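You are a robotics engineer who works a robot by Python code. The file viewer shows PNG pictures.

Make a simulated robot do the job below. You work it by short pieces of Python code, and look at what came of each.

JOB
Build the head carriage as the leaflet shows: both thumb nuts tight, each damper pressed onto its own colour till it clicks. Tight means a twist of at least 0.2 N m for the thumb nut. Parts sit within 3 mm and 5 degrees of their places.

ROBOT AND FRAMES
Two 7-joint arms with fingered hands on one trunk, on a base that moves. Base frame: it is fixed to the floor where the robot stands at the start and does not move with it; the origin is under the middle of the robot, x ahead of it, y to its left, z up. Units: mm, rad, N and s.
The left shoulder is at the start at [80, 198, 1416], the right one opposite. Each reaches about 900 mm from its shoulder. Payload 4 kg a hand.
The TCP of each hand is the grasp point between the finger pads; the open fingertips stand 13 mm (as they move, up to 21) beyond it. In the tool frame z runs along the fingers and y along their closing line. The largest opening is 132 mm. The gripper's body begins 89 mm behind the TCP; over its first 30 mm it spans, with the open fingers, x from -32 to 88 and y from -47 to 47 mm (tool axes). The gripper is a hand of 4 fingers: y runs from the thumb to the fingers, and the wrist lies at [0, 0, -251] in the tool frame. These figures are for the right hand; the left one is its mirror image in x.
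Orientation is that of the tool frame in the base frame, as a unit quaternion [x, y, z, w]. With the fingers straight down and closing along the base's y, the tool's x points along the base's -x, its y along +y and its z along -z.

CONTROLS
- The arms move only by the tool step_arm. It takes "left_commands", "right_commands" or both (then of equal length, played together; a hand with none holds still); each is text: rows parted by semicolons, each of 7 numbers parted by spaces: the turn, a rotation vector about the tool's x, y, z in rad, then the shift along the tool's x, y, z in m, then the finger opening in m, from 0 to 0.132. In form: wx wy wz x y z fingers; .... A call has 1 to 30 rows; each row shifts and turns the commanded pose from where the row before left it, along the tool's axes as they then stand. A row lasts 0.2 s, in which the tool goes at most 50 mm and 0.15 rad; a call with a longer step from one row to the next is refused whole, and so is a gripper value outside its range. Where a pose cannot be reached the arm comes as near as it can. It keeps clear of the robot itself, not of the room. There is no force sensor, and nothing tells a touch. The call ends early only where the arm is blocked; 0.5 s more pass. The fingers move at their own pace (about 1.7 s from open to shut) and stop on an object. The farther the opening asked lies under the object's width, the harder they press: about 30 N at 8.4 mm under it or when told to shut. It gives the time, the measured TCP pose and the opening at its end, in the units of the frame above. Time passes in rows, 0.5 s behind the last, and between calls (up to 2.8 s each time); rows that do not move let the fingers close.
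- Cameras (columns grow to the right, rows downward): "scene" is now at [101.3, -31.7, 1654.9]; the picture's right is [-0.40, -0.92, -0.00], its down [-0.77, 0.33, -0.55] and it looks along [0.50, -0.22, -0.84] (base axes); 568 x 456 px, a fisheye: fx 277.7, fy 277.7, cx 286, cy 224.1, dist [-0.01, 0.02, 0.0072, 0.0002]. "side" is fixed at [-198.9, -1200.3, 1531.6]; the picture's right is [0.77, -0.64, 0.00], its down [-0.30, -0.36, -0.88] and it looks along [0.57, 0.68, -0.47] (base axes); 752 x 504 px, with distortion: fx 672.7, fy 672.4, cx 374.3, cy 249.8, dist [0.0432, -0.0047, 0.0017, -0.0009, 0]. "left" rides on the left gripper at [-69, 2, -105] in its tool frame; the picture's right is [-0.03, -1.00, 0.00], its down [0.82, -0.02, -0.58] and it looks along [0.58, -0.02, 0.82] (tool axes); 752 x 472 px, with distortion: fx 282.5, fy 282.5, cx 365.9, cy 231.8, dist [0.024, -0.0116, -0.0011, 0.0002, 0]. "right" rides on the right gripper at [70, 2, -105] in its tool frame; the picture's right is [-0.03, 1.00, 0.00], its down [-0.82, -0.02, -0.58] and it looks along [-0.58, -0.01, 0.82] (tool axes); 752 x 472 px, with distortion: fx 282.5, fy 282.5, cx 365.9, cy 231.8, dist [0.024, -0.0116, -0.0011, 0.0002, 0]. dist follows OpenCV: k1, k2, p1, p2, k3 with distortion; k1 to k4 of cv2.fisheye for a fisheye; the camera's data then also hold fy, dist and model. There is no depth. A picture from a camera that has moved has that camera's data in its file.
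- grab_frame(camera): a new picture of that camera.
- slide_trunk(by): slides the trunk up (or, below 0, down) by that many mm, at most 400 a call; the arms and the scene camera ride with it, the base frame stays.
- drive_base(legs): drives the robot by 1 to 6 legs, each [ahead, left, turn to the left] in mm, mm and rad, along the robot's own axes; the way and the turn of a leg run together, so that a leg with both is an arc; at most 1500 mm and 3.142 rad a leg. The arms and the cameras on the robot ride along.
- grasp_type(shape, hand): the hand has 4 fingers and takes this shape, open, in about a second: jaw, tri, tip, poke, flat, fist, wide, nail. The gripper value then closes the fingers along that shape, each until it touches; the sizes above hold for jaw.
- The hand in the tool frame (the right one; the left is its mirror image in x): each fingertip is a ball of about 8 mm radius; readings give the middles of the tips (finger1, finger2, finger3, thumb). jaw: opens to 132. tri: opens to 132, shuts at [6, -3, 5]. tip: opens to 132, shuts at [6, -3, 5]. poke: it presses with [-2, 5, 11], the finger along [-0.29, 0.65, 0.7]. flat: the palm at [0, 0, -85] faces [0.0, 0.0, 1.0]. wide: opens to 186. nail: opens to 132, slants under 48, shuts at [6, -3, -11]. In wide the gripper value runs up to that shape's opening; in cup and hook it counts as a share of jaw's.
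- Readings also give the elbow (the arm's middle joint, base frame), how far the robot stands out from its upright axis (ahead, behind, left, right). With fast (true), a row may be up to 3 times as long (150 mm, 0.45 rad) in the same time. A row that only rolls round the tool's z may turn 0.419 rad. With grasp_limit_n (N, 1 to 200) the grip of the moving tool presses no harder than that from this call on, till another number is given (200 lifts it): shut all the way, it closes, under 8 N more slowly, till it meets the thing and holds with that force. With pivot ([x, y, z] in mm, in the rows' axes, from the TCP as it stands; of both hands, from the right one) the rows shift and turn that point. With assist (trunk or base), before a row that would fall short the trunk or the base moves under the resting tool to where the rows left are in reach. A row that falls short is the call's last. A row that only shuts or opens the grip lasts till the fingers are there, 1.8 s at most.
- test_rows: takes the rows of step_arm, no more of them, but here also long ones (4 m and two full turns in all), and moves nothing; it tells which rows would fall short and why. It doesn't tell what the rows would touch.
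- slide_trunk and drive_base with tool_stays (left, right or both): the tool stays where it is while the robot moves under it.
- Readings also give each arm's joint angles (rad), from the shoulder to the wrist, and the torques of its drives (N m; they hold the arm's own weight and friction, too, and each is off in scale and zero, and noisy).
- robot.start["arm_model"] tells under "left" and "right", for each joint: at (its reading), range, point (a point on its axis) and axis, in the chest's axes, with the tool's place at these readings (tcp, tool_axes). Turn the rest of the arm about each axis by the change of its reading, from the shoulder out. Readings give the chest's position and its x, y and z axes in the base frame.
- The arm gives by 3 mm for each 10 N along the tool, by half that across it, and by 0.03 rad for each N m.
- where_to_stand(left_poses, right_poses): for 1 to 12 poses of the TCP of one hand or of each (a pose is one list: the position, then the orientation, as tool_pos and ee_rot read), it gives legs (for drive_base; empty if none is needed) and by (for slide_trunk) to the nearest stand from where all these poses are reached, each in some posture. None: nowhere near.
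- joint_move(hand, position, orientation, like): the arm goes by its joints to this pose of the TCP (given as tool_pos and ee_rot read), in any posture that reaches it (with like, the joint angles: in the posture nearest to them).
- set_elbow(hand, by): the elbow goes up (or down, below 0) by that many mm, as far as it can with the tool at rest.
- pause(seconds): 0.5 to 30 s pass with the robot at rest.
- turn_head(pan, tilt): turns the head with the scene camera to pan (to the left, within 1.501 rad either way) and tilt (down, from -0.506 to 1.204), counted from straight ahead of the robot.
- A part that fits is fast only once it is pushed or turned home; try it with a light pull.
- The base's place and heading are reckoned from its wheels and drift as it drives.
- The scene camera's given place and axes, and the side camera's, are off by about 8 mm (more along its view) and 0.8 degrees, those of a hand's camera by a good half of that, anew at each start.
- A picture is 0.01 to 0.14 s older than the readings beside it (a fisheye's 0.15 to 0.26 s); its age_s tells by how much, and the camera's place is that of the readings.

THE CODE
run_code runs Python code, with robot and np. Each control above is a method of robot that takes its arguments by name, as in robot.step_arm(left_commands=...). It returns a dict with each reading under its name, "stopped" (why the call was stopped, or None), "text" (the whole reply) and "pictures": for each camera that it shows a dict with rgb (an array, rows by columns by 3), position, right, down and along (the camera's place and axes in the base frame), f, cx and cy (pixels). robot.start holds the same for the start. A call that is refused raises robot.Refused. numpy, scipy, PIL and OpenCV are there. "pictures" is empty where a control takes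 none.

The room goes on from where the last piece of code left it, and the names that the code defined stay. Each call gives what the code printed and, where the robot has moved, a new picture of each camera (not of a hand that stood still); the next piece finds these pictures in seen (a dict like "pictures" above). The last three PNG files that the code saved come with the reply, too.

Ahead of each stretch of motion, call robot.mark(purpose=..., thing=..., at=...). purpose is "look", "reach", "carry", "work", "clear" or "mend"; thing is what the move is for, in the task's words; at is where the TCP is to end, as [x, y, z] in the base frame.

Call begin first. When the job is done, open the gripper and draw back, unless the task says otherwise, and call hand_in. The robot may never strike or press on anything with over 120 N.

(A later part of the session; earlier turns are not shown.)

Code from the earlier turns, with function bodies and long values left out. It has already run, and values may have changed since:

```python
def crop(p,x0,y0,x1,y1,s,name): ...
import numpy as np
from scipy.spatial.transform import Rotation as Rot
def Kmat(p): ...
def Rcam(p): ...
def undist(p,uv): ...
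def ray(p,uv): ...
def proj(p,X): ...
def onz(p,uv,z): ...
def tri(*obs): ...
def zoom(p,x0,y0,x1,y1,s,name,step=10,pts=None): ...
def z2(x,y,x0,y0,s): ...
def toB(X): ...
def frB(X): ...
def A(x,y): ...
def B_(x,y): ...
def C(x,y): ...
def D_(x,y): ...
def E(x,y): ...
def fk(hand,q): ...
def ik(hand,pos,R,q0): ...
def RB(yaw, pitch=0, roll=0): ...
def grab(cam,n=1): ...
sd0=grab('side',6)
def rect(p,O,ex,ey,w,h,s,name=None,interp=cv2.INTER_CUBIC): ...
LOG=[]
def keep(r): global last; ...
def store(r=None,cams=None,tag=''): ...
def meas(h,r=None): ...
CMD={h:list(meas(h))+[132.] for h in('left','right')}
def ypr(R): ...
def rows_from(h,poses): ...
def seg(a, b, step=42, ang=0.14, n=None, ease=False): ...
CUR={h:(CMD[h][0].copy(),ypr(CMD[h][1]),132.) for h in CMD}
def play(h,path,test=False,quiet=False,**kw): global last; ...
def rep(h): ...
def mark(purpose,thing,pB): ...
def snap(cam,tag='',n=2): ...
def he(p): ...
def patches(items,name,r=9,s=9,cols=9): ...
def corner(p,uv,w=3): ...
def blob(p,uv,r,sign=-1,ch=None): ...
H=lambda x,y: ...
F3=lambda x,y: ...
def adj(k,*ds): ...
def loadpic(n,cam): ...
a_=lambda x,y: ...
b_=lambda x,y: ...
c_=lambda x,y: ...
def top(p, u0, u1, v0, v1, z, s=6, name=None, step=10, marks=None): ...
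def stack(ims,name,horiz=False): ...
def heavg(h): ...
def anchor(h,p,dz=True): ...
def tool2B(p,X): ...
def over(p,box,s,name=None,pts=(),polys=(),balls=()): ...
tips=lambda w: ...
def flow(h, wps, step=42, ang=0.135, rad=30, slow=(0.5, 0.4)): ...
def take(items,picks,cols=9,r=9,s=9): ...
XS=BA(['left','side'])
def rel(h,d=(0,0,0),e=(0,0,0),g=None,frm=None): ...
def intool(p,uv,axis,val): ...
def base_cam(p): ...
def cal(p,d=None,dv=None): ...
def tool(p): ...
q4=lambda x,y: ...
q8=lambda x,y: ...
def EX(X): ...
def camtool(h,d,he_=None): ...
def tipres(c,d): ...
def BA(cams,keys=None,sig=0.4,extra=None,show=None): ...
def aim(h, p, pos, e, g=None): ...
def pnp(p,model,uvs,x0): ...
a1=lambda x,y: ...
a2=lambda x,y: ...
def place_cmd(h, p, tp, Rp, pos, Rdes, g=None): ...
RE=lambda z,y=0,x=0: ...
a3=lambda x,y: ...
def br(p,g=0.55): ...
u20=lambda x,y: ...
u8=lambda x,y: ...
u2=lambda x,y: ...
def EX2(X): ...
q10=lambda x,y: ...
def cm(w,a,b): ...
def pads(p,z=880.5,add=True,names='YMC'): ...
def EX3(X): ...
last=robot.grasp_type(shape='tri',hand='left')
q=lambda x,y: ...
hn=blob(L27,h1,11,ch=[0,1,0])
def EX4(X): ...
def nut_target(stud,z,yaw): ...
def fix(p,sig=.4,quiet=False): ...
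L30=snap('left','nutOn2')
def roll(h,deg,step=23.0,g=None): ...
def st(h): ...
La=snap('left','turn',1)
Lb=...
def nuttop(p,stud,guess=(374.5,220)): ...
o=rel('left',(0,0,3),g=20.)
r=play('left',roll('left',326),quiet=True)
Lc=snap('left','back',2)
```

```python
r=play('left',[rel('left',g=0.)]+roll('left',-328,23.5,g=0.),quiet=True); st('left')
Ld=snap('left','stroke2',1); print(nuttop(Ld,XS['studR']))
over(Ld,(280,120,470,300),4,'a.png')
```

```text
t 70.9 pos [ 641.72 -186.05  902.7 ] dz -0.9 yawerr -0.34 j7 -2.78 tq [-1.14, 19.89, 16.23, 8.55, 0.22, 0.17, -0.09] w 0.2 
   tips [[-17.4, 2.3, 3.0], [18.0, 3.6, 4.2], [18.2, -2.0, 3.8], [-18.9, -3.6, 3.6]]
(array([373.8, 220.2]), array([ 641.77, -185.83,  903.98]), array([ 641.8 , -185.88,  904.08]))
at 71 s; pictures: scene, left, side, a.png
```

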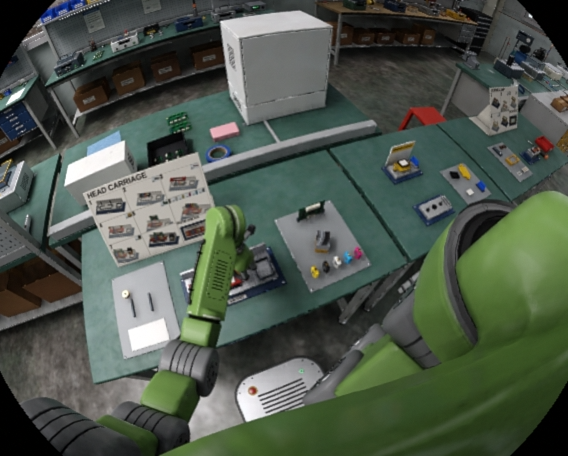

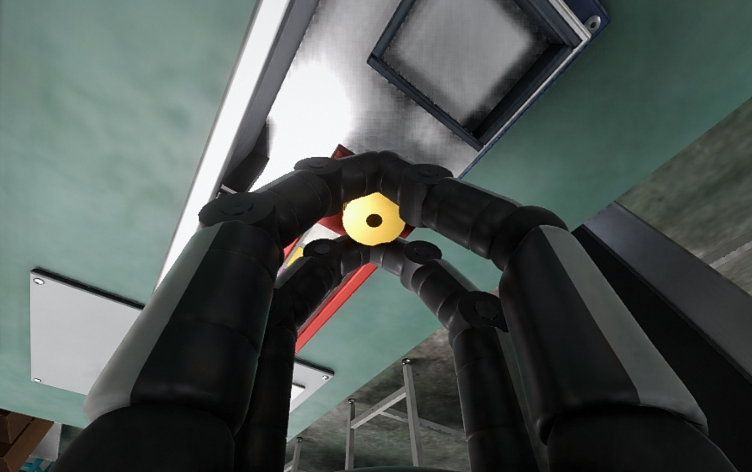

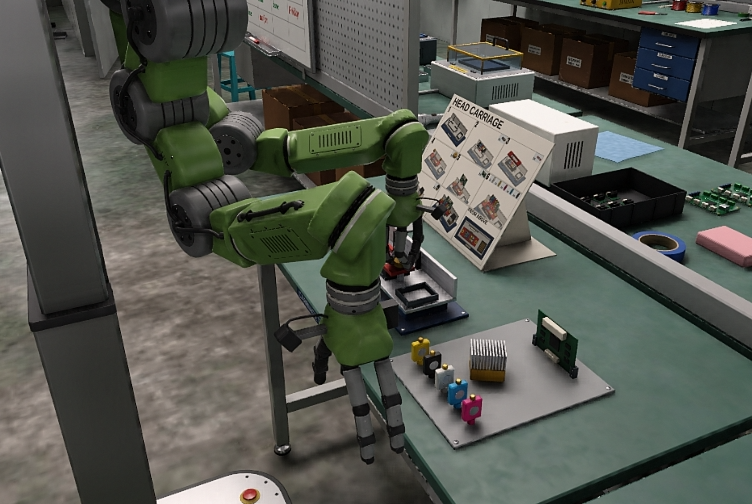

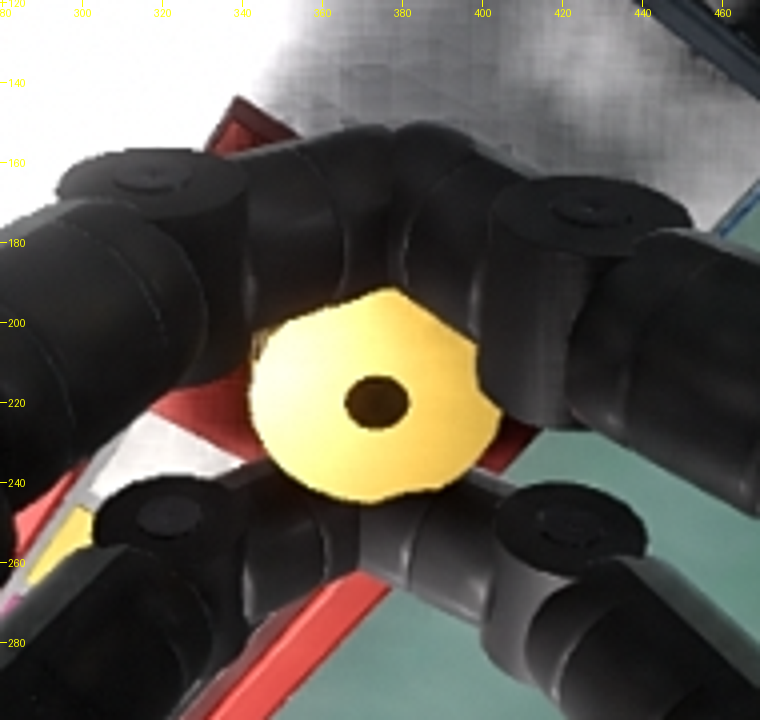

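```python
def cycle(stud,dz,deg=328):
    o=rel('left',g=20.); o2=rel('left',(0,0,dz),g=20.)
    back=seg(o2,rel('left',e=(deg,0,0),frm=o2),n=14)
    play('left',[o,o2]+back+[(back[-1][0],back[-1][1],0.)]+seg(back[-1],(o2[0],o2[1],0.),n=14)[:13],quiet=True) if False else None
    play('left',[o,o2]+back,quiet=True)
    play('left',[rel('left',g=0.)]+roll('left',-deg,23.5,g=0.),quiet=True); st('left')
    p=snap('left','stroke',1); n=nuttop(p,stud); print('   nut',n); return p,n[1][2]
ztop=904.0
for i in range(3):
    dz=max(ztop-1.0,899.3)-CUR['left'][0][2]
    Le,ztop=cycle(XS['studR'],dz)
    if last['left_joint torques'][6]<-0.25: break
over(Le,(280,120,470,300),4,'a.png')
```

```text
t 79.8 pos [ 641.05 -185.5   902.7 ] dz -0.3 yawerr -0.34 j7 -2.766 tq [-0.64, 19.51, 16.92, 9.2, 0.26, -0.33, -0.14] w 0.0 
   tips [[-18.5, 4.2, 3.3], [17.8, 2.9, 3.2], [17.5, -3.0, 2.7], [-18.8, -2.0, 3.6]]
   nut (array([373.2, 219.9]), array([ 641.74, -185.85,  905.16]), array([ 641.18, -185.09,  903.7 ]))
t 88.5 pos [ 641.09 -186.42  902.  ] dz -2.2 yawerr -0.34 j7 -2.773 tq [-0.83, 18.29, 16.7, 7.68, 0.22, -0.34, -0.13] w 0.1 
   tips [[-18.2, 6.3, 4.9], [18.5, 3.3, 4.1], [17.9, -5.4, 4.7], [-19.1, -1.2, 4.0]]
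   nut (array([373.2, 217.8]), array([ 641.57, -185.98,  901.85]), array([ 641.89, -186.42,  902.71]))
t 96.9 pos [ 641.91 -186.    901.7 ] dz 0.8 yawerr -0.09 j7 -2.749 tq [-1.78, 16.83, 14.59, 7.56, 0.34, 0.13, -0.14] w 0.0 
   tips [[-18.1, 5.5, 4.0], [17.6, 14.1, 4.2], [17.5, 7.4, -2.6], [-18.9, -0.6, 2.8]]
   nut (array([374.3, 219.4]), array([ 641.76, -185.84,  902.57]), array([ 641.7 , -185.76,  902.41]))
at 97 s; pictures: scene, side, a.png
```

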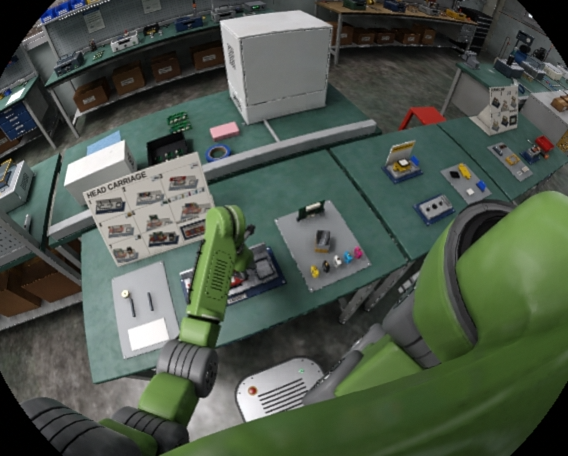

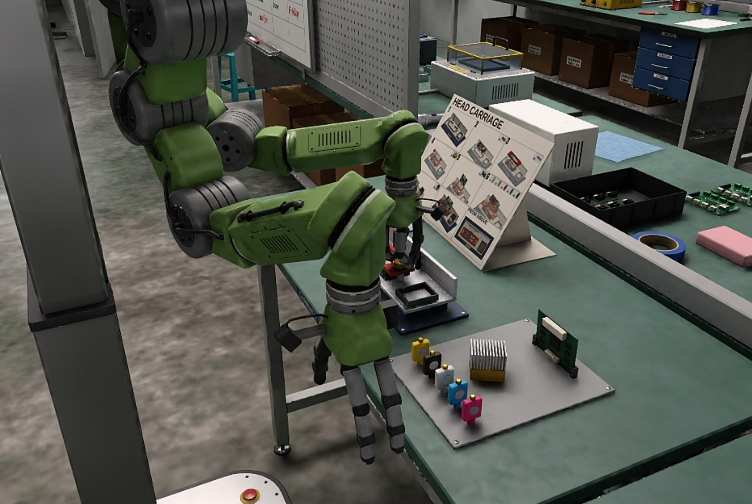

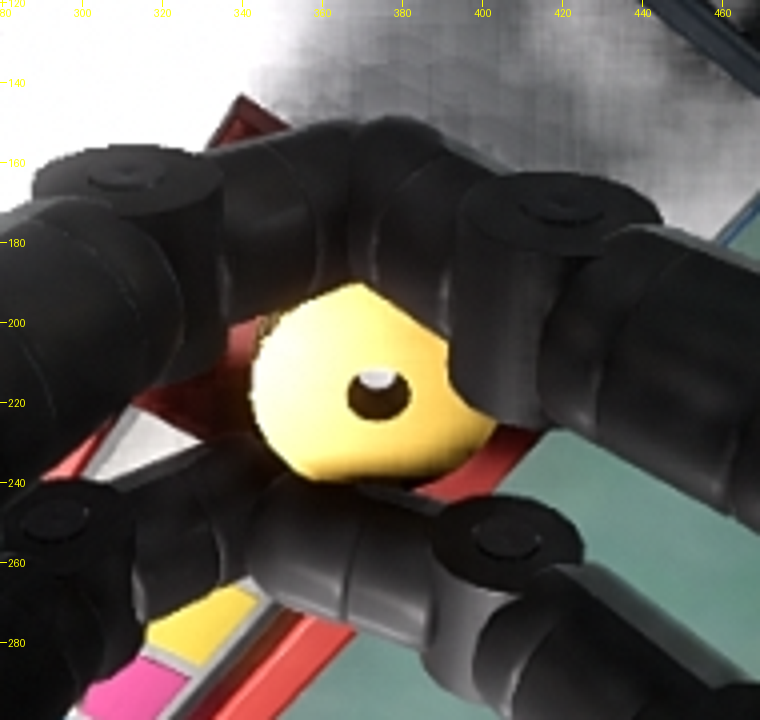

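```python
o=rel('left',g=22.); o2=rel('left',(0,0,-.4),g=22.)
r=play('left',[o,o2],quiet=True); st('left')
r=play('left',roll('left',328,23.5),quiet=True); st('left')
Lf=snap('left','back',2)
stack([over(Lc,(330,160,420,260),7),over(Lf,(330,160,420,260),7)],'a.png',True)
print(tool(Lc)[0],tool(Lf)[0])
zoom(snap('side',n=3),375,235,425,285,14,'b.png')
```

```text
t 98.1 pos [ 640.87 -187.52  902.7 ] dz 2.2 yawerr 0.07 j7 -2.747 tq [-0.07, 14.91, 13.04, 6.11, 0.01, -0.09, -0.07] w 23.7 
   tips [[-17.8, 19.0, 5.0], [18.5, 18.3, 4.3], [18.0, -20.2, 5.1], [-18.4, -19.0, 4.6]]
t 101.4 pos [ 642.67 -187.66  902.4 ] dz 1.9 yawerr 0.03 j7 2.873 tq [0.37, 13.69, 10.29, 5.75, 0.12, 0.34, -0.03] w 22.4 
   tips [[-17.8, 19.0, 5.0], [18.5, 19.0, 5.7], [18.5, -18.2, 5.0], [-18.4, -19.0, 4.6]]
[ 642.28 -186.69  903.61] [ 642.73 -187.42  902.04]
at 101 s; pictures: scene, left, side, a.png, b.png
```

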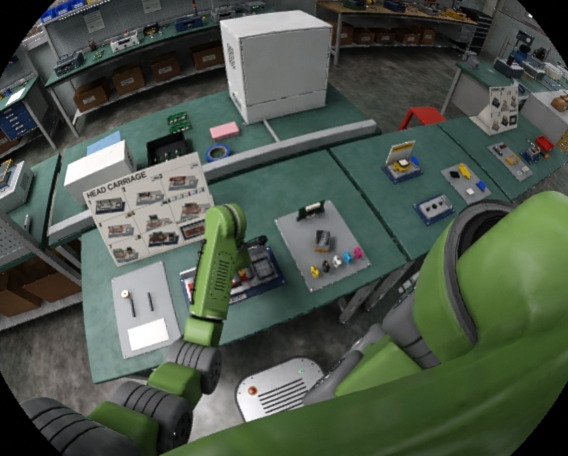

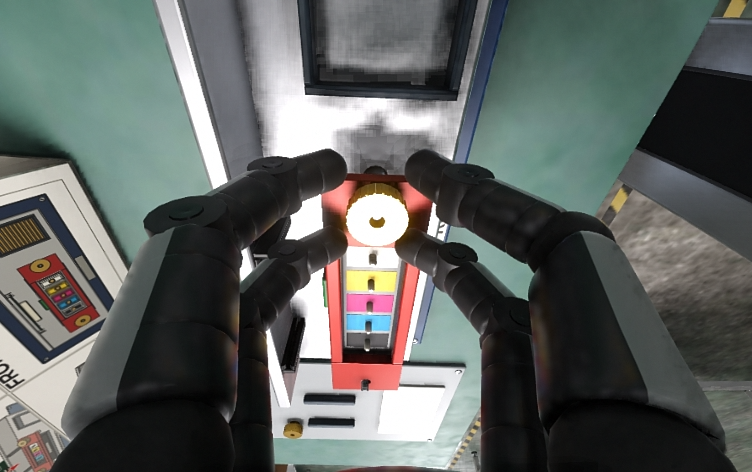

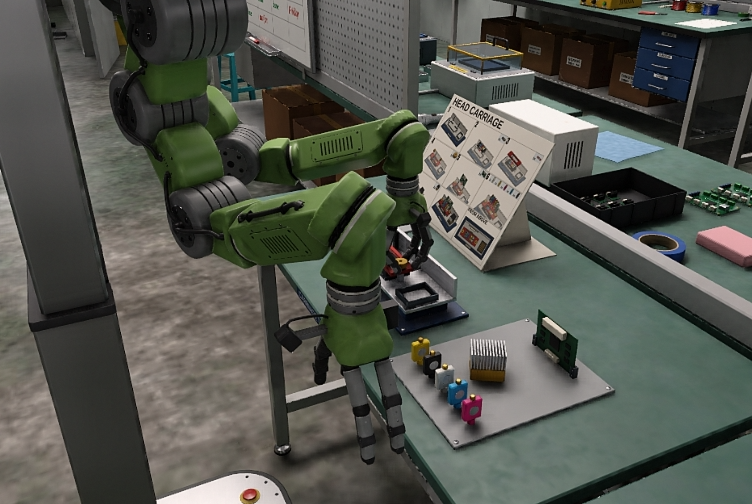

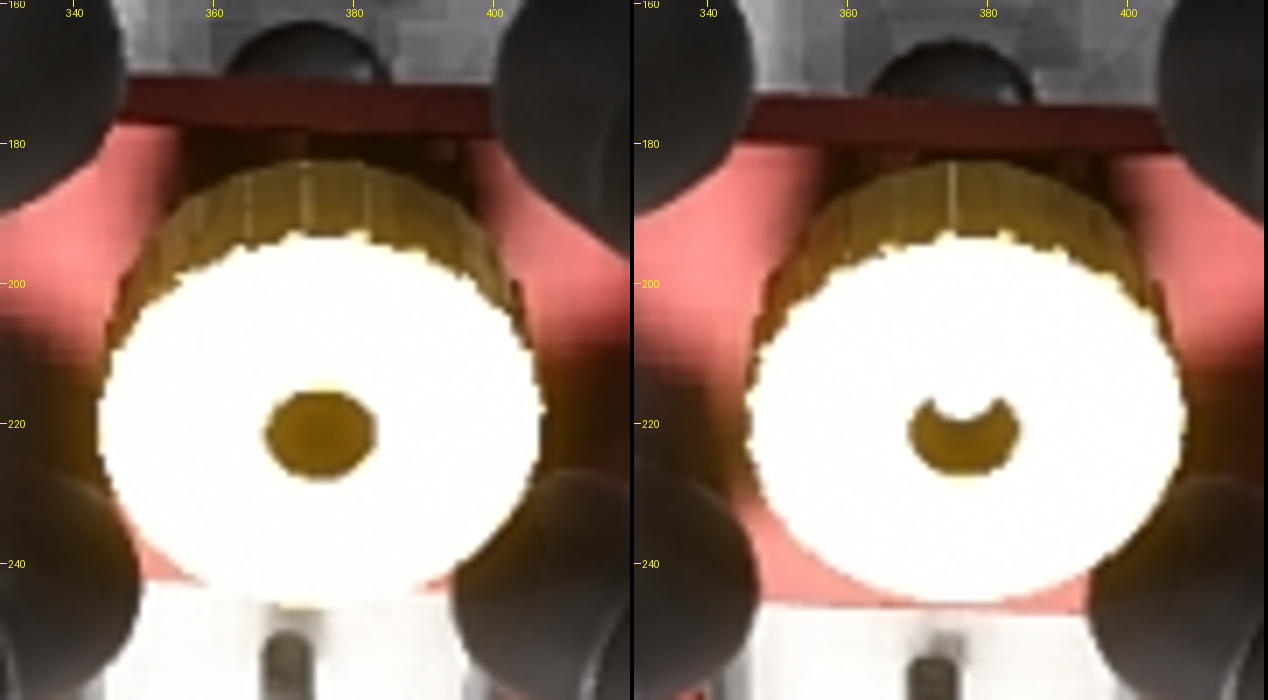

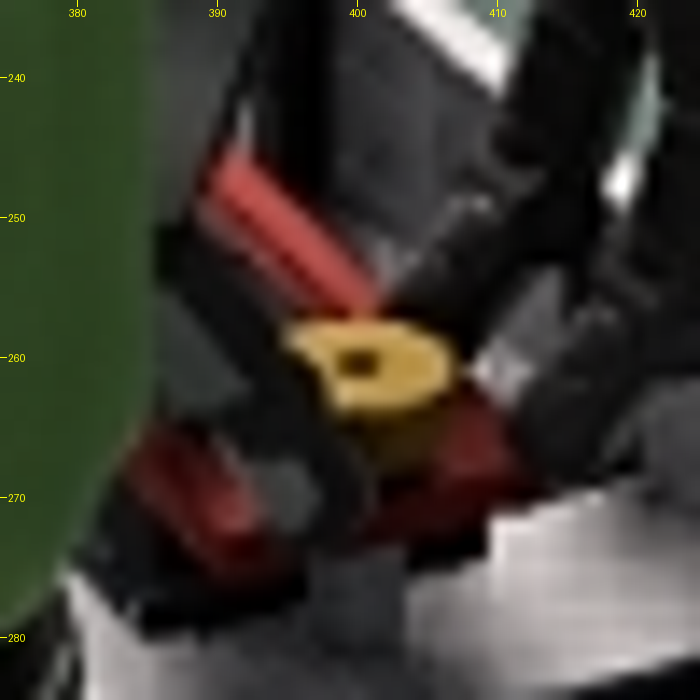

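```python
c=rel('left',(0,.6,-.8),g=0.)
r=play('left',[c,c]+seg(c,rel('left',e=(-328,0,0),frm=c),n=14),quiet=True,grasp_limit_n=10); st('left')
Lg=snap('left','stroke6',1)
stack([over(Le,(300,140,450,290),5),over(Lg,(300,140,450,290),5)],'a.png',True)
```

```text
t 105.4 left pos [ 606.84 -191.12  902.2 ] ypr [33.37 -3.55 -0.21] err [-35.86  -6.18   2.55] rot [ 2.32  3.38 90.07] w 0.0 
   q [-0.588, 0.009, 0.599, 1.171, 2.334, 2.311, -1.239] tq [0.71, 22.36, 17.73, 9.93, -0.54, -2.72, -0.36]
STOPPED stopped in row 14 (left hand): the arm was blocked; the commanded pose is now the measured one
t 105.4 pos [ 606.84 -191.12  902.2 ] dz 2.5 yawerr 90.07 j7 -1.239 tq [0.71, 22.36, 17.73, 9.93, -0.54, -2.72, -0.36] w 0.0 
   tips [[-18.9, 14.9, 7.8], [17.9, 4.3, 4.6], [17.9, -6.9, 4.8], [-17.4, 7.5, 0.2]]
at 106 s; pictures: scene, right, left, side, a.png
```

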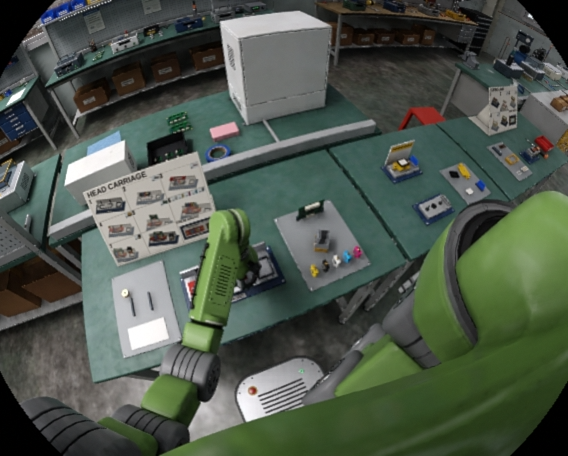

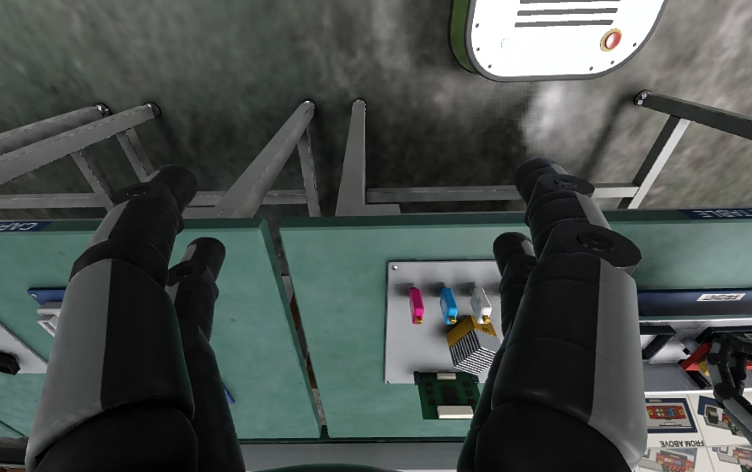

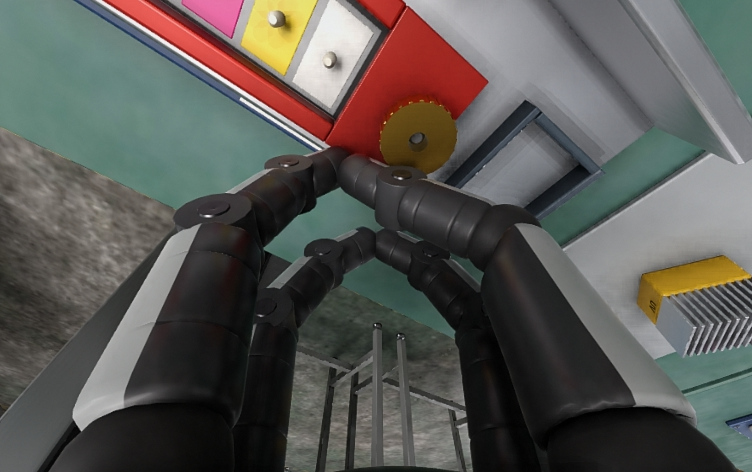

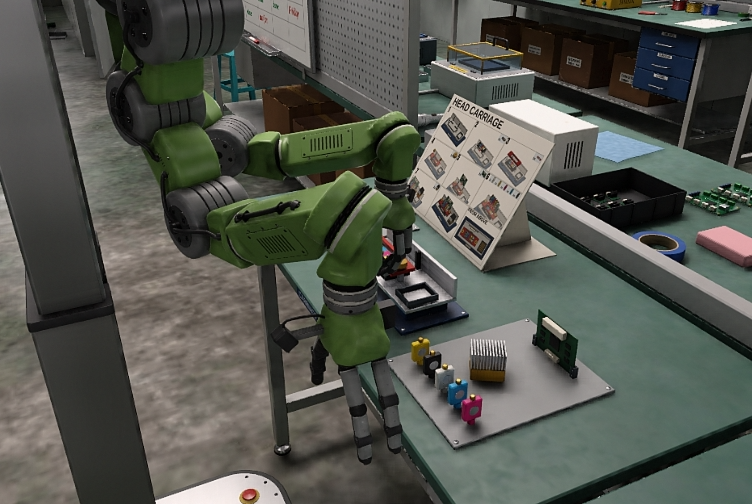

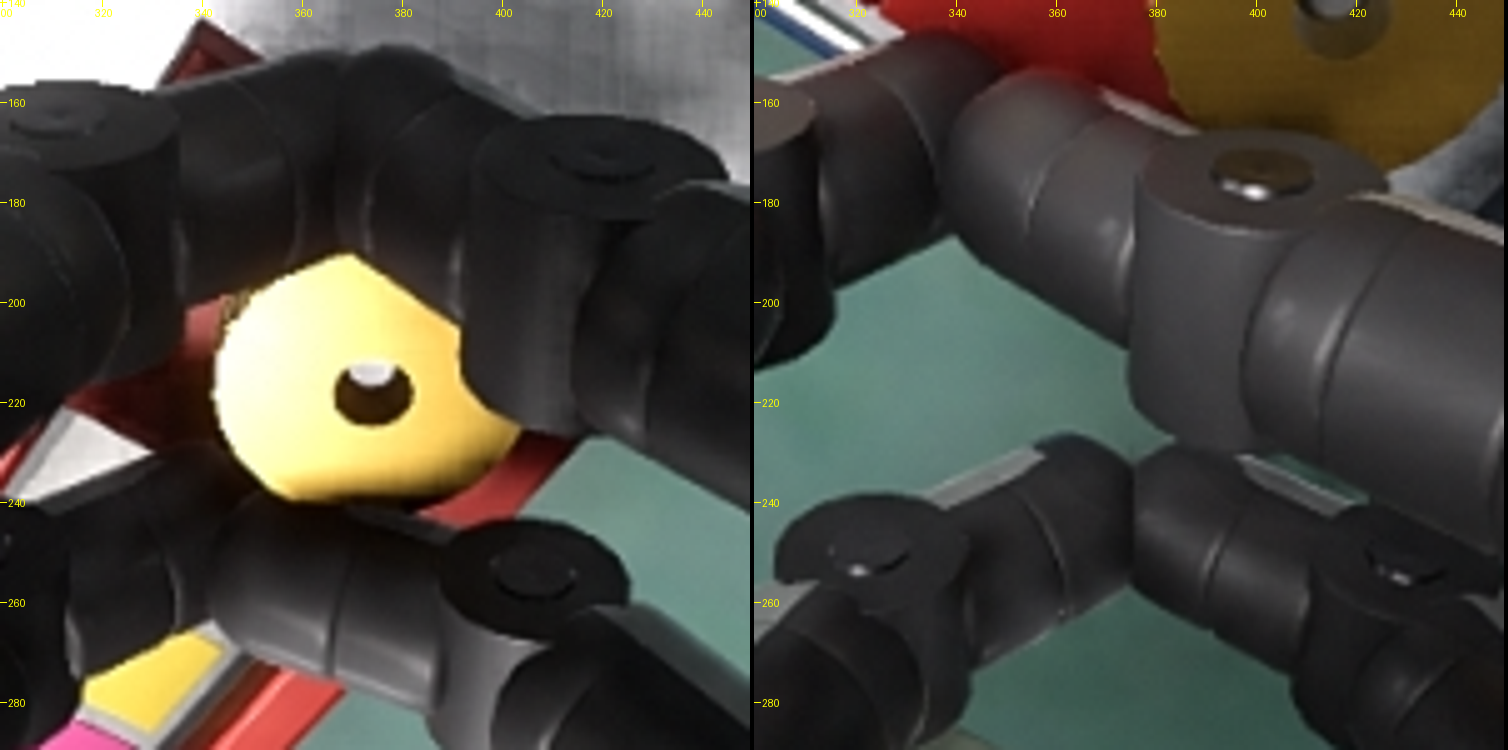

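```python
print(last['text'])
Lg=snap('left','blocked',2); print(tool(Lg)[0],ypr(tool(Lg)[1])); print(tool2B(Lg,last['left_fingertips']))
over(Lg,(150,0,620,300),3,'a.png',pts=[XS['studR'],XS['padY'],XS['pkFL'],XS['pkBL']])
zoom(snap('side',n=3),365,215,445,300,10,'b.png')
Rg=snap('right','blocked'); zoom(Rg,640,300,752,420,8,'c.png')
```

```text
clock: 105.4
left_tool_pos: [537.0, -341.2, 902.2]
left_ee_rot: [-0.16, 0.987, 0.011, -0.029]
left_gripper_width: 0.0
left_shape: tri
left_fingertips: [[-18.9, 14.9, 7.8], [17.9, 4.3, 4.6], [17.9, -6.9, 4.8], [-17.4, 7.5, 0.2]]
left_joint angles: [-0.588, 0.009, 0.599, 1.171, 2.334, 2.311, -1.239]
left_joint torques: [0.71, 22.36, 17.73, 9.93, -0.54, -2.72, -0.36]
left_elbow: [351.8, -114.0, 1123.1]
right_tool_pos: [181.5, -691.2, 986.3]
right_ee_rot: [0.13, 0.991, 0.001, 0.0]
right_gripper_width: 132.0
right_shape: jaw
right_fingertips: [[18.3, 73.7, 5.2], [-18.7, 73.6, 4.5], [-18.4, -75.0, 4.6], [18.1, -73.2, 5.0]]
right_joint angles: [1.25, -0.668, 1.103, 1.574, 2.0, 2.691, -0.82]
right_joint torques: [0.09, 3.95, 11.78, 7.24, 0.05, -0.05, 0.07]
right_elbow: [165.0, -398.6, 1140.6]
left joints allow a turn about the tool's z of: [1.92, -4.363]
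trunk travel left (down, up): [-820.0, 20.0]
robot x, y, heading: [141.5, -187.3, -0.259]
stands out: [514.0, 275.0, 291.0, 557.0]
chest position: [137.5, -190.2, 1410.8]
chest axes: [[0.9659, -0.2591, 0.0013], [0.2591, 0.9659, 0.0005], [-0.0014, -0.0001, 1.0]]
head pan, tilt: [-0.408, 0.991]
stopped in row 14 (left hand): the arm was blocked; the commanded pose is now the measured one
[ 606.15 -191.69  902.71] [33.16 -3.43 -0.25]
[[ 613.34 -168.91  894.36]
 [ 588.57 -197.89  899.18]
 [ 594.67 -207.27  898.66]
 [ 616.58 -175.89  901.81]]
at 109 s; pictures: a.png, b.png, c.png
```

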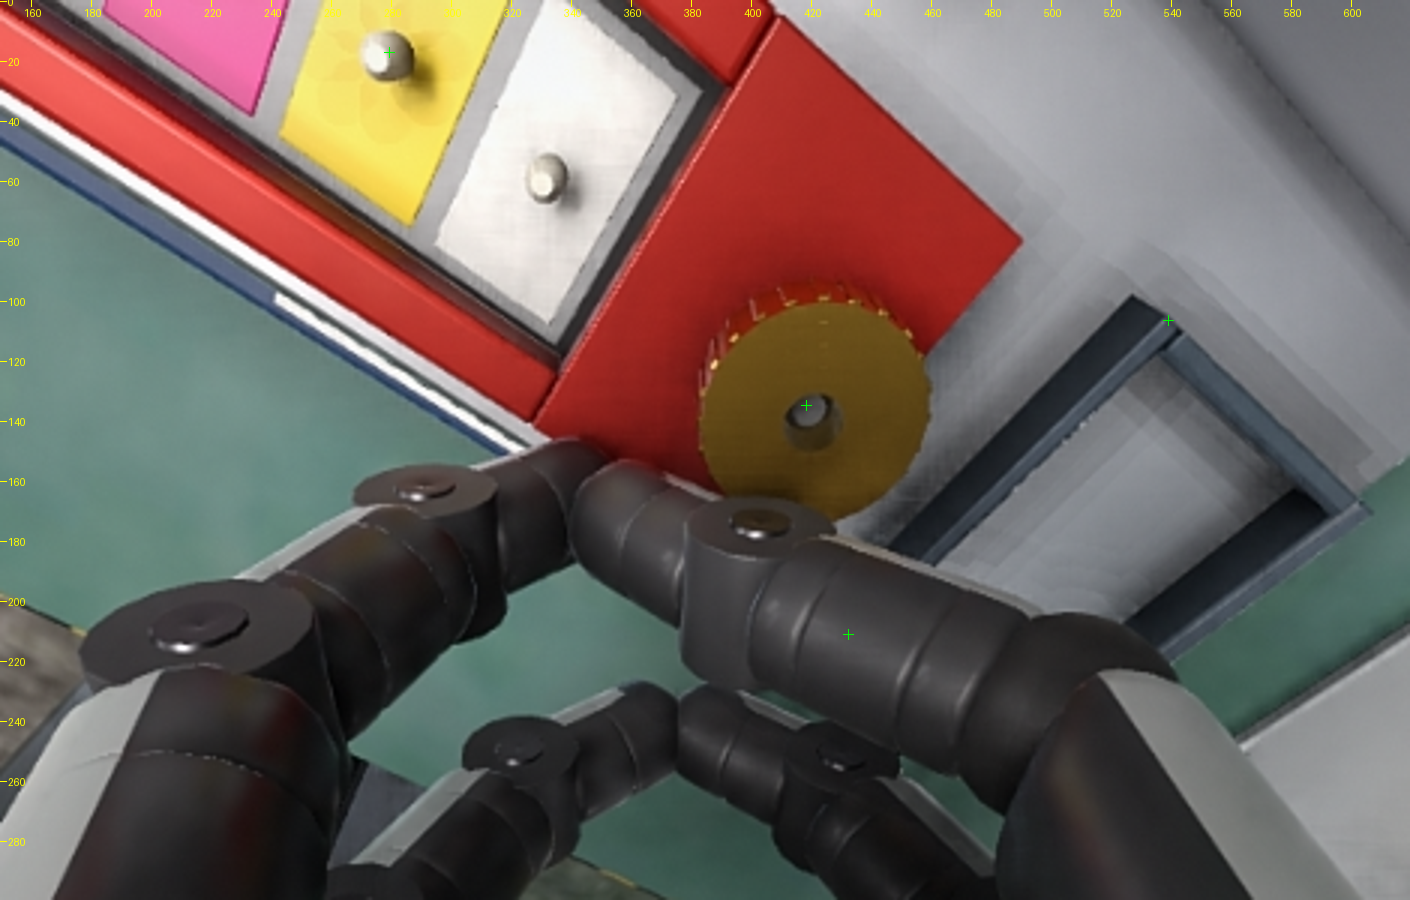

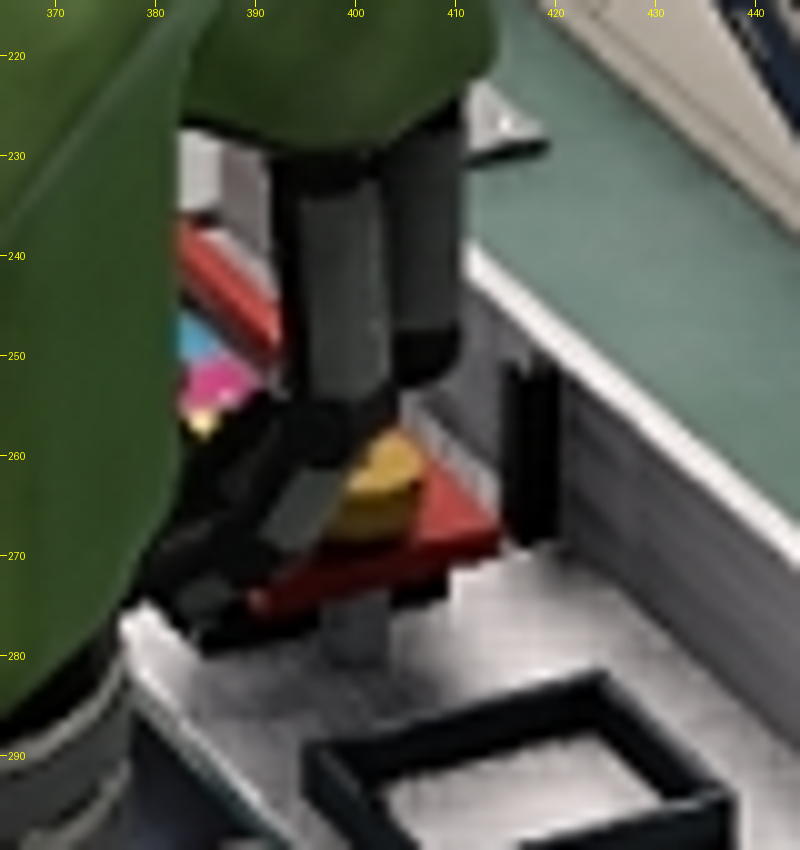

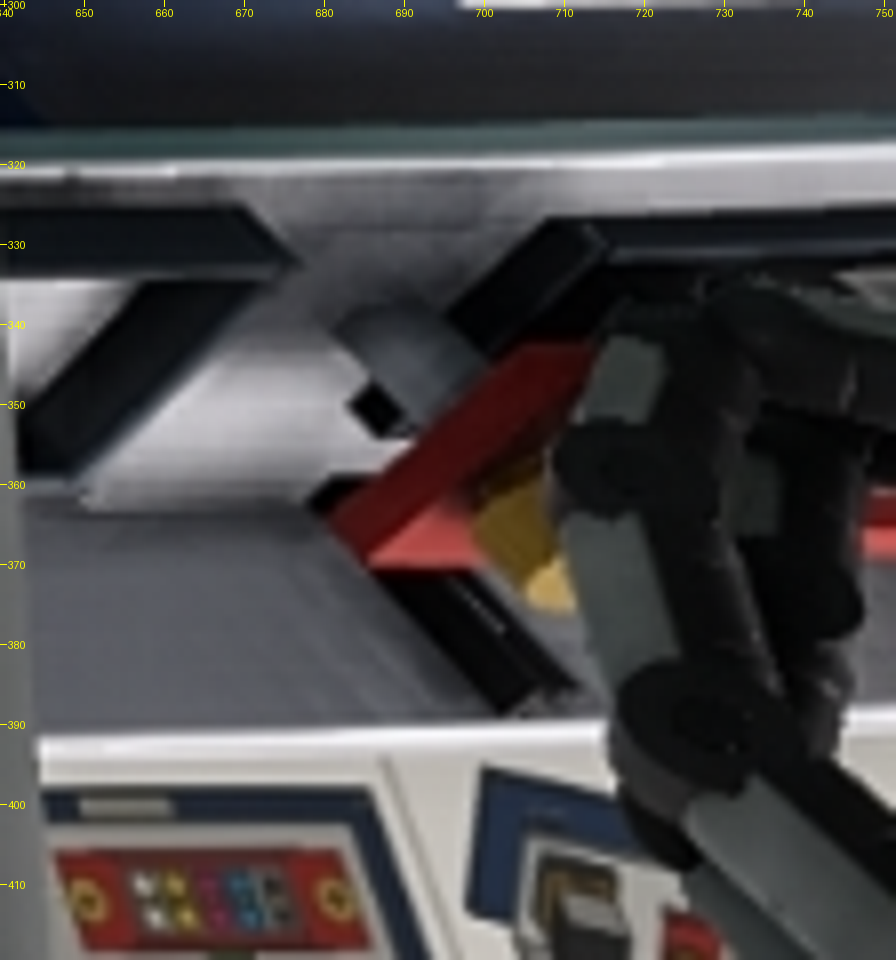

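```python
for p in LOG:
    if p['cam']=='left' and 'r' in p and p['r']['clock']>55:
        r_=p['r']; print(p['tag'],r_['clock'],r_['left_joint angles'],r_['chest position'],r_['trunk travel left (down, up)'],r_['robot x, y, heading'])
print(toB(Lg['position']),[toB(p['position']) for p in LOG if p['tag']=='stroke6'])
import inspect
print([a for a in dir(robot) if not a.startswith('_')])
```

```text
nutOver 55.3 [-0.56, 0.319, 0.047, 1.55, 2.173, 2.482, 2.648] [141.2, -191.9, 1418.2] [-828.0, 12.0] [142.8, -186.6, -0.259]
nutNear 56.1 [-0.559, 0.319, 0.01, 1.534, 2.253, 2.372, 2.717] [141.2, -191.9, 1418.2] [-828.0, 12.0] [142.8, -186.6, -0.259]
nutOn 57.2 [-0.562, 0.314, -0.003, 1.531, 2.286, 2.318, 2.765] [141.7, -191.5, 1418.2] [-828.0, 12.0] [142.9, -186.6, -0.259]
nutOn2 57.9 [-0.56, 0.318, -0.007, 1.525, 2.297, 2.304, 2.775] [141.0, -191.2, 1419.0] [-828.0, 12.0] [142.8, -186.6, -0.259]
turn 59.7 [-0.56, 0.232, 0.175, 1.419, 2.306, 2.293, -0.012] [139.8, -191.3, 1415.9] [-828.0, 12.0] [142.8, -186.6, -0.259]
turn 61.6 [-0.56, 0.101, 0.457, 1.223, 2.349, 2.22, -2.756] [141.0, -191.1, 1415.5] [-825.0, 15.0] [142.8, -186.6, -0.259]
back 66.6 [-0.562, 0.293, 0.059, 1.487, 2.279, 2.327, 2.868] [141.9, -192.0, 1415.5] [-825.0, 15.0] [142.8, -186.6, -0.259]
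stroke2 70.9 [-0.56, 0.044, 0.592, 1.127, 2.365, 2.197, -2.78] [142.3, -190.4, 1412.1] [-825.0, 15.0] [142.8, -186.6, -0.259]
stroke 79.8 [-0.564, 0.019, 0.653, 1.08, 2.374, 2.18, -2.766] [143.3, -191.4, 1409.7] [-823.0, 17.0] [142.8, -186.6, -0.259]
stroke 88.5 [-0.562, 0.026, 0.644, 1.089, 2.37, 2.187, -2.773] [142.8, -191.1, 1409.7] [-823.0, 17.0] [142.8, -186.6, -0.259]
stroke 96.9 [-0.562, -0.003, 0.705, 1.037, 2.388, 2.154, -2.749] [140.6, -190.4, 1410.4] [-823.0, 17.0] [142.9, -186.6, -0.259]
back 101.4 [-0.564, 0.244, 0.159, 1.44, 2.281, 2.321, 2.873] [141.1, -192.8, 1411.0] [-820.0, 20.0] [142.8, -186.6, -0.259]
stroke6 105.4 [-0.588, 0.009, 0.599, 1.171, 2.334, 2.311, -1.239] [137.5, -190.2, 1410.8] [-820.0, 20.0] [141.5, -187.3, -0.259]
blocked 105.4 [-0.588, 0.009, 0.599, 1.171, 2.334, 2.311, -1.239] [137.5, -190.2, 1410.8] [-820.0, 20.0] [141.5, -187.3, -0.259]
Traceback (most recent call last):
  File "code63", line 5, in <module>
    print(toB(Lg['position']),[toB(p['position']) for p in LOG if p['tag']=='stroke6'])
                                                                  ~^^^^^^^
KeyError: 'tag'
at 109 s; pictures: none, as the robot has not moved
```

```python
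Lg=snap('left','blocked',4)
def gam(p,g):
    q=dict(p); q['rgb']=(255*(p['rgb']/255.)**g).astype(np.uint8); return q
over(gam(Lg,.6),(375,85,470,185),10,'a.png')
sdn=snap('side',n=6)
ring=lambda c,r,z:[[c[0]+r*np.cos(t),c[1]+r*np.sin(t),z] for t in np.linspace(0,2*np.pi,24)]
stack([over(gam(sdn,.7),(385,250,420,285),18),over(gam(sd0,.7),(362,208,387,233),25)],'b.png',True)
print(toB(Lg['position']),proj(cal(sdn),[[641.8,-185.8,z] for z in(885.3,890,896.8,902)]),proj(cal(sd0),[[736,130.2,z] for z in(826.5,829.5,839.5)]))
```

```text
[ 669.14 -151.92 1004.3 ] [[400.03 267.93]
 [400.06 265.83]
 [400.1  262.79]
 [400.13 260.45]] [[375.16 222.96]
 [375.15 221.84]
 [375.13 218.1 ]]
at 112 s; pictures: a.png, b.png
```

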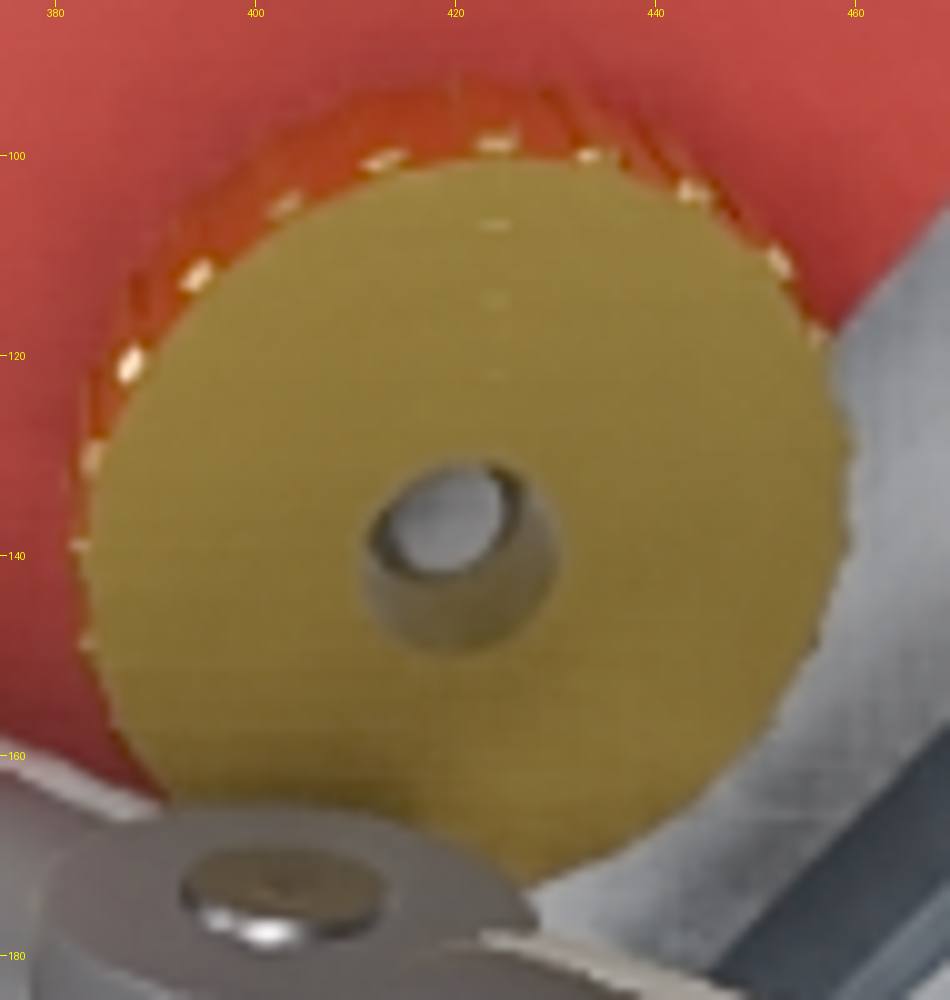

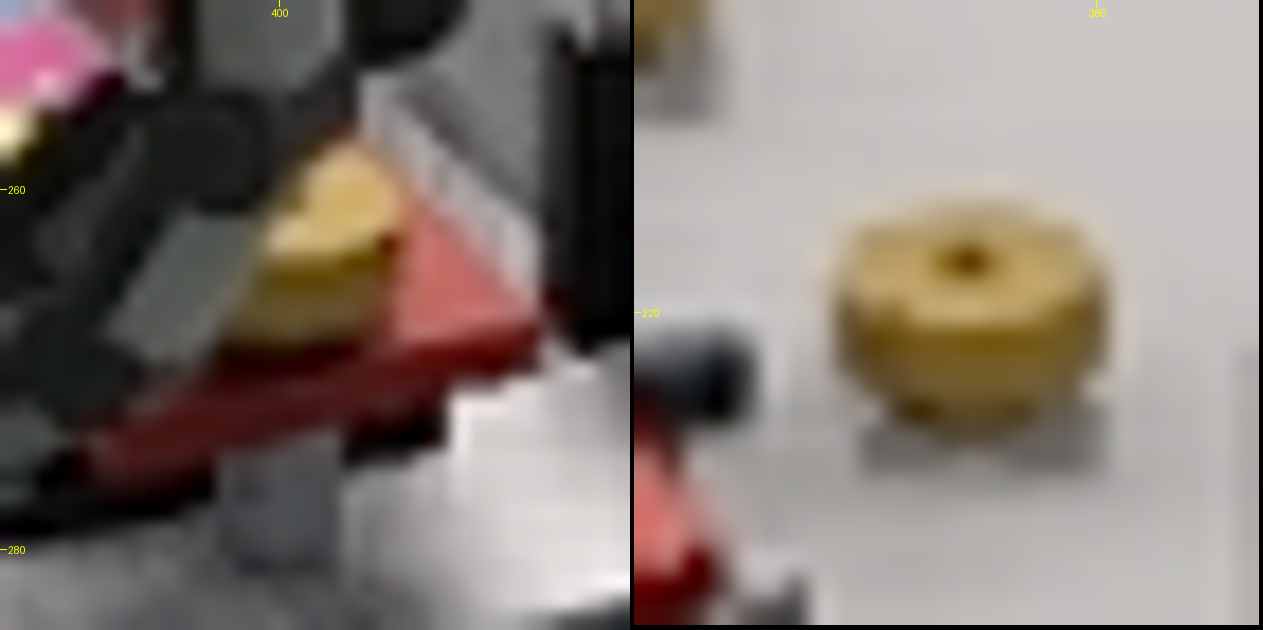

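```python
t,R=tool(Lg); e=ypr(R); CMD['left']=[t.copy(),R,0.]; CUR['left']=(t.copy(),e,0.); print(t,e)
mark('mend','thumb nut',(642,-204,900))
r=play('left',seg(CUR['left'],rel('left',(0,0,22)),n=2))
print(r['left_fingertips'],r['robot x, y, heading'],r['chest position'])
Lh=snap('left','up',2); print(tool(Lh)[0],ypr(tool(Lh)[1]))
over(Lh,(150,0,620,300),3,'a.png',pts=[XS['studR'],XS['padY'],XS['padM'],XS['pkFL'],XS['pkBL']])
```

```text
[ 606.15 -191.68  902.7 ] [33.16 -3.43 -0.25]
t 112.6 left pos [ 610.4  -193.58  925.9 ] ypr [32.23 -2.95 -0.41] err [ 4.25 -1.9   1.2 ] rot [-0.21 -0.49 -0.93] w 0.0 
   q [-0.59, -0.019, 0.674, 1.185, 2.272, 2.395, -1.312] tq [-0.7, 14.68, 14.09, 7.2, 0.04, 0.1, -0.16]
[[-17.9, 11.2, 8.0], [17.9, 4.3, 4.6], [17.9, -6.9, 4.8], [-18.5, 2.6, 0.6]] [141.6, -187.4, -0.259] [139.7, -191.2, 1409.3]
[ 610.46 -193.89  925.97] [32.28 -2.96 -0.42]
at 113 s; pictures: scene, left, side, a.png
```

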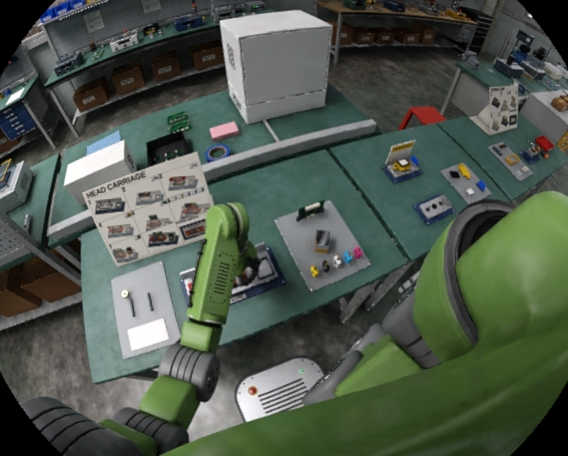

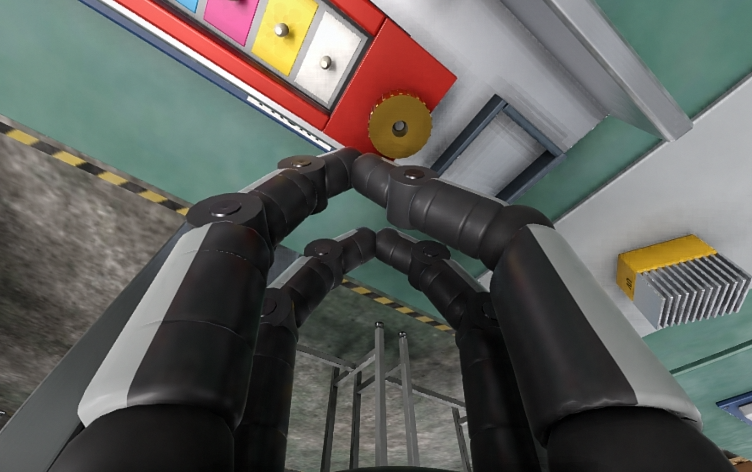

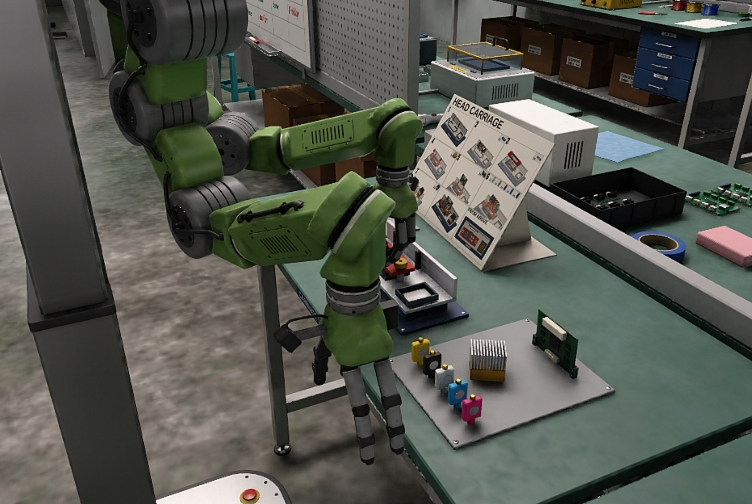

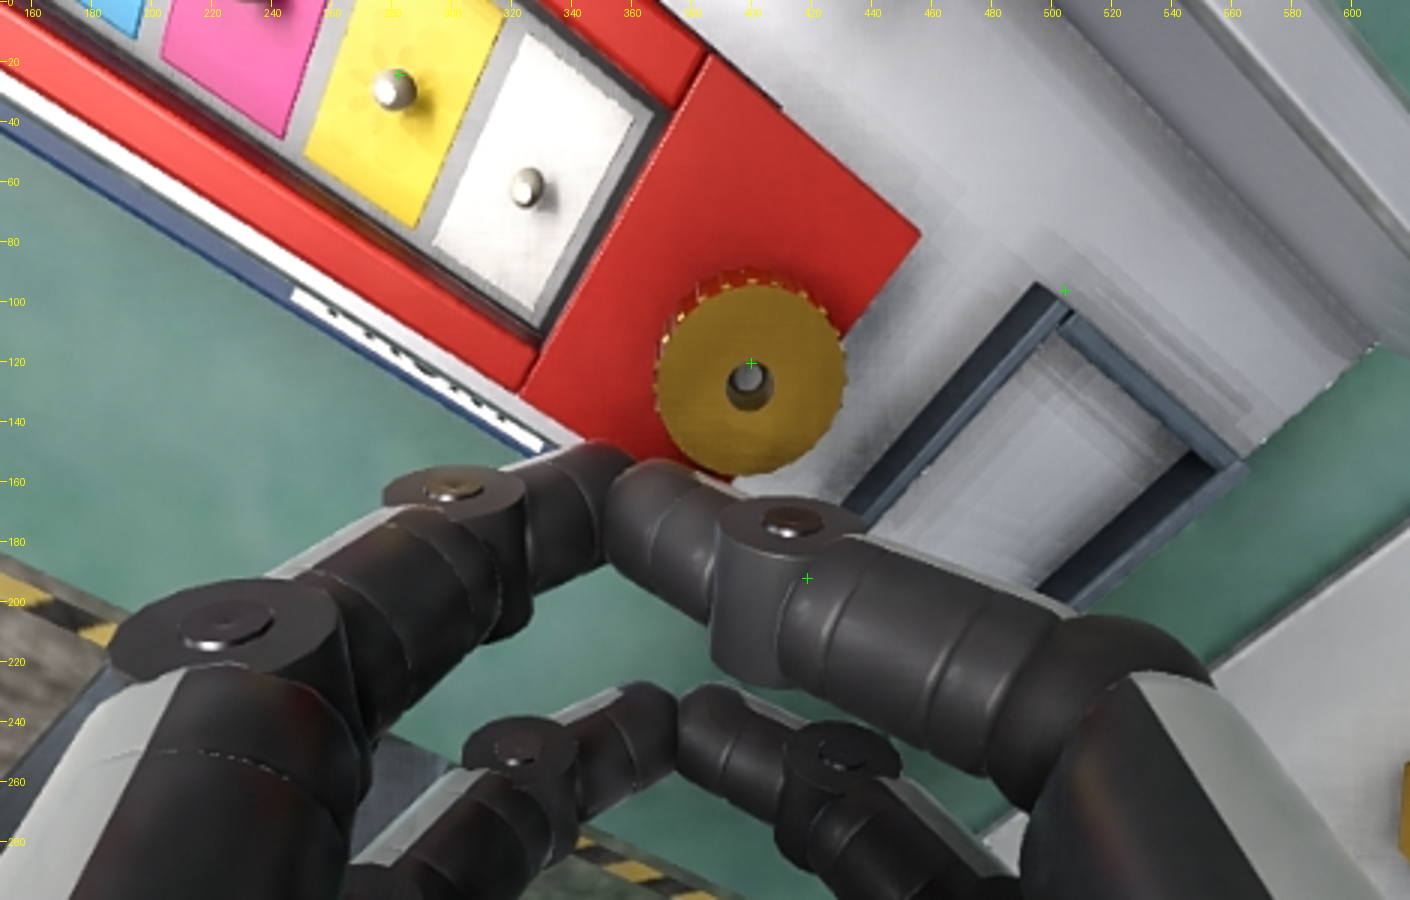

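```python
anchor('left',Lh)
nutz=900.7
Xn=onz(cal(Lh),z2(749,387,150,0,3),nutz); print('nut seen',Xn,'stud seen',onz(cal(Lh),z2(748,376,150,0,3),896.8))
def pinch_pose(X,yaw,z): 
    o=RB(yaw)@np.array([-18.,0,0]); return np.array([X[0]-o[0],X[1]-o[1],z])
tg=(pinch_pose(Xn,80,918),np.array([80.,0,0]),42.)
r=play('left',seg(CUR['left'],tg,n=7),grasp_limit_n=200); print(r['left_fingertips'])
Li=snap('left','pinchHover',2); print(tool(Li)[0],ypr(tool(Li)[1]))
over(gam(Li,.7),(250,40,500,260),5,'a.png',pts=[XS['studR'],XS['padY'],XS['padM'],XS['pkFL'],XS['pkBL'],Xn])
```

```text
anchor shift [ 4.31 -2.21  1.26] [-0.88  0.47 -0.17]
nut seen [ 639.85 -186.61  900.7 ] stud seen [ 640.15 -186.54  896.8 ]
t 114.6 left pos [ 636.81 -202.16  917.6 ] ypr [79.88  0.01 -0.16] err [ 0.08  2.18 -0.4 ] rot [-0.16 -0.01 -0.12] w 42.2 
   q [-0.593, 0.117, 0.483, 1.229, 2.299, 2.304, -0.424] tq [-0.36, 17.32, 13.67, 6.67, 0.08, 0.14, -0.08]
[[-17.5, 28.6, 4.8], [18.4, 28.9, 5.2], [17.6, -28.2, 4.7], [-18.1, -30.5, 5.1]]
[ 637.   -203.06  917.2 ] [79.96  0.05 -0.13]
at 115 s; pictures: scene, left, side, a.png
```

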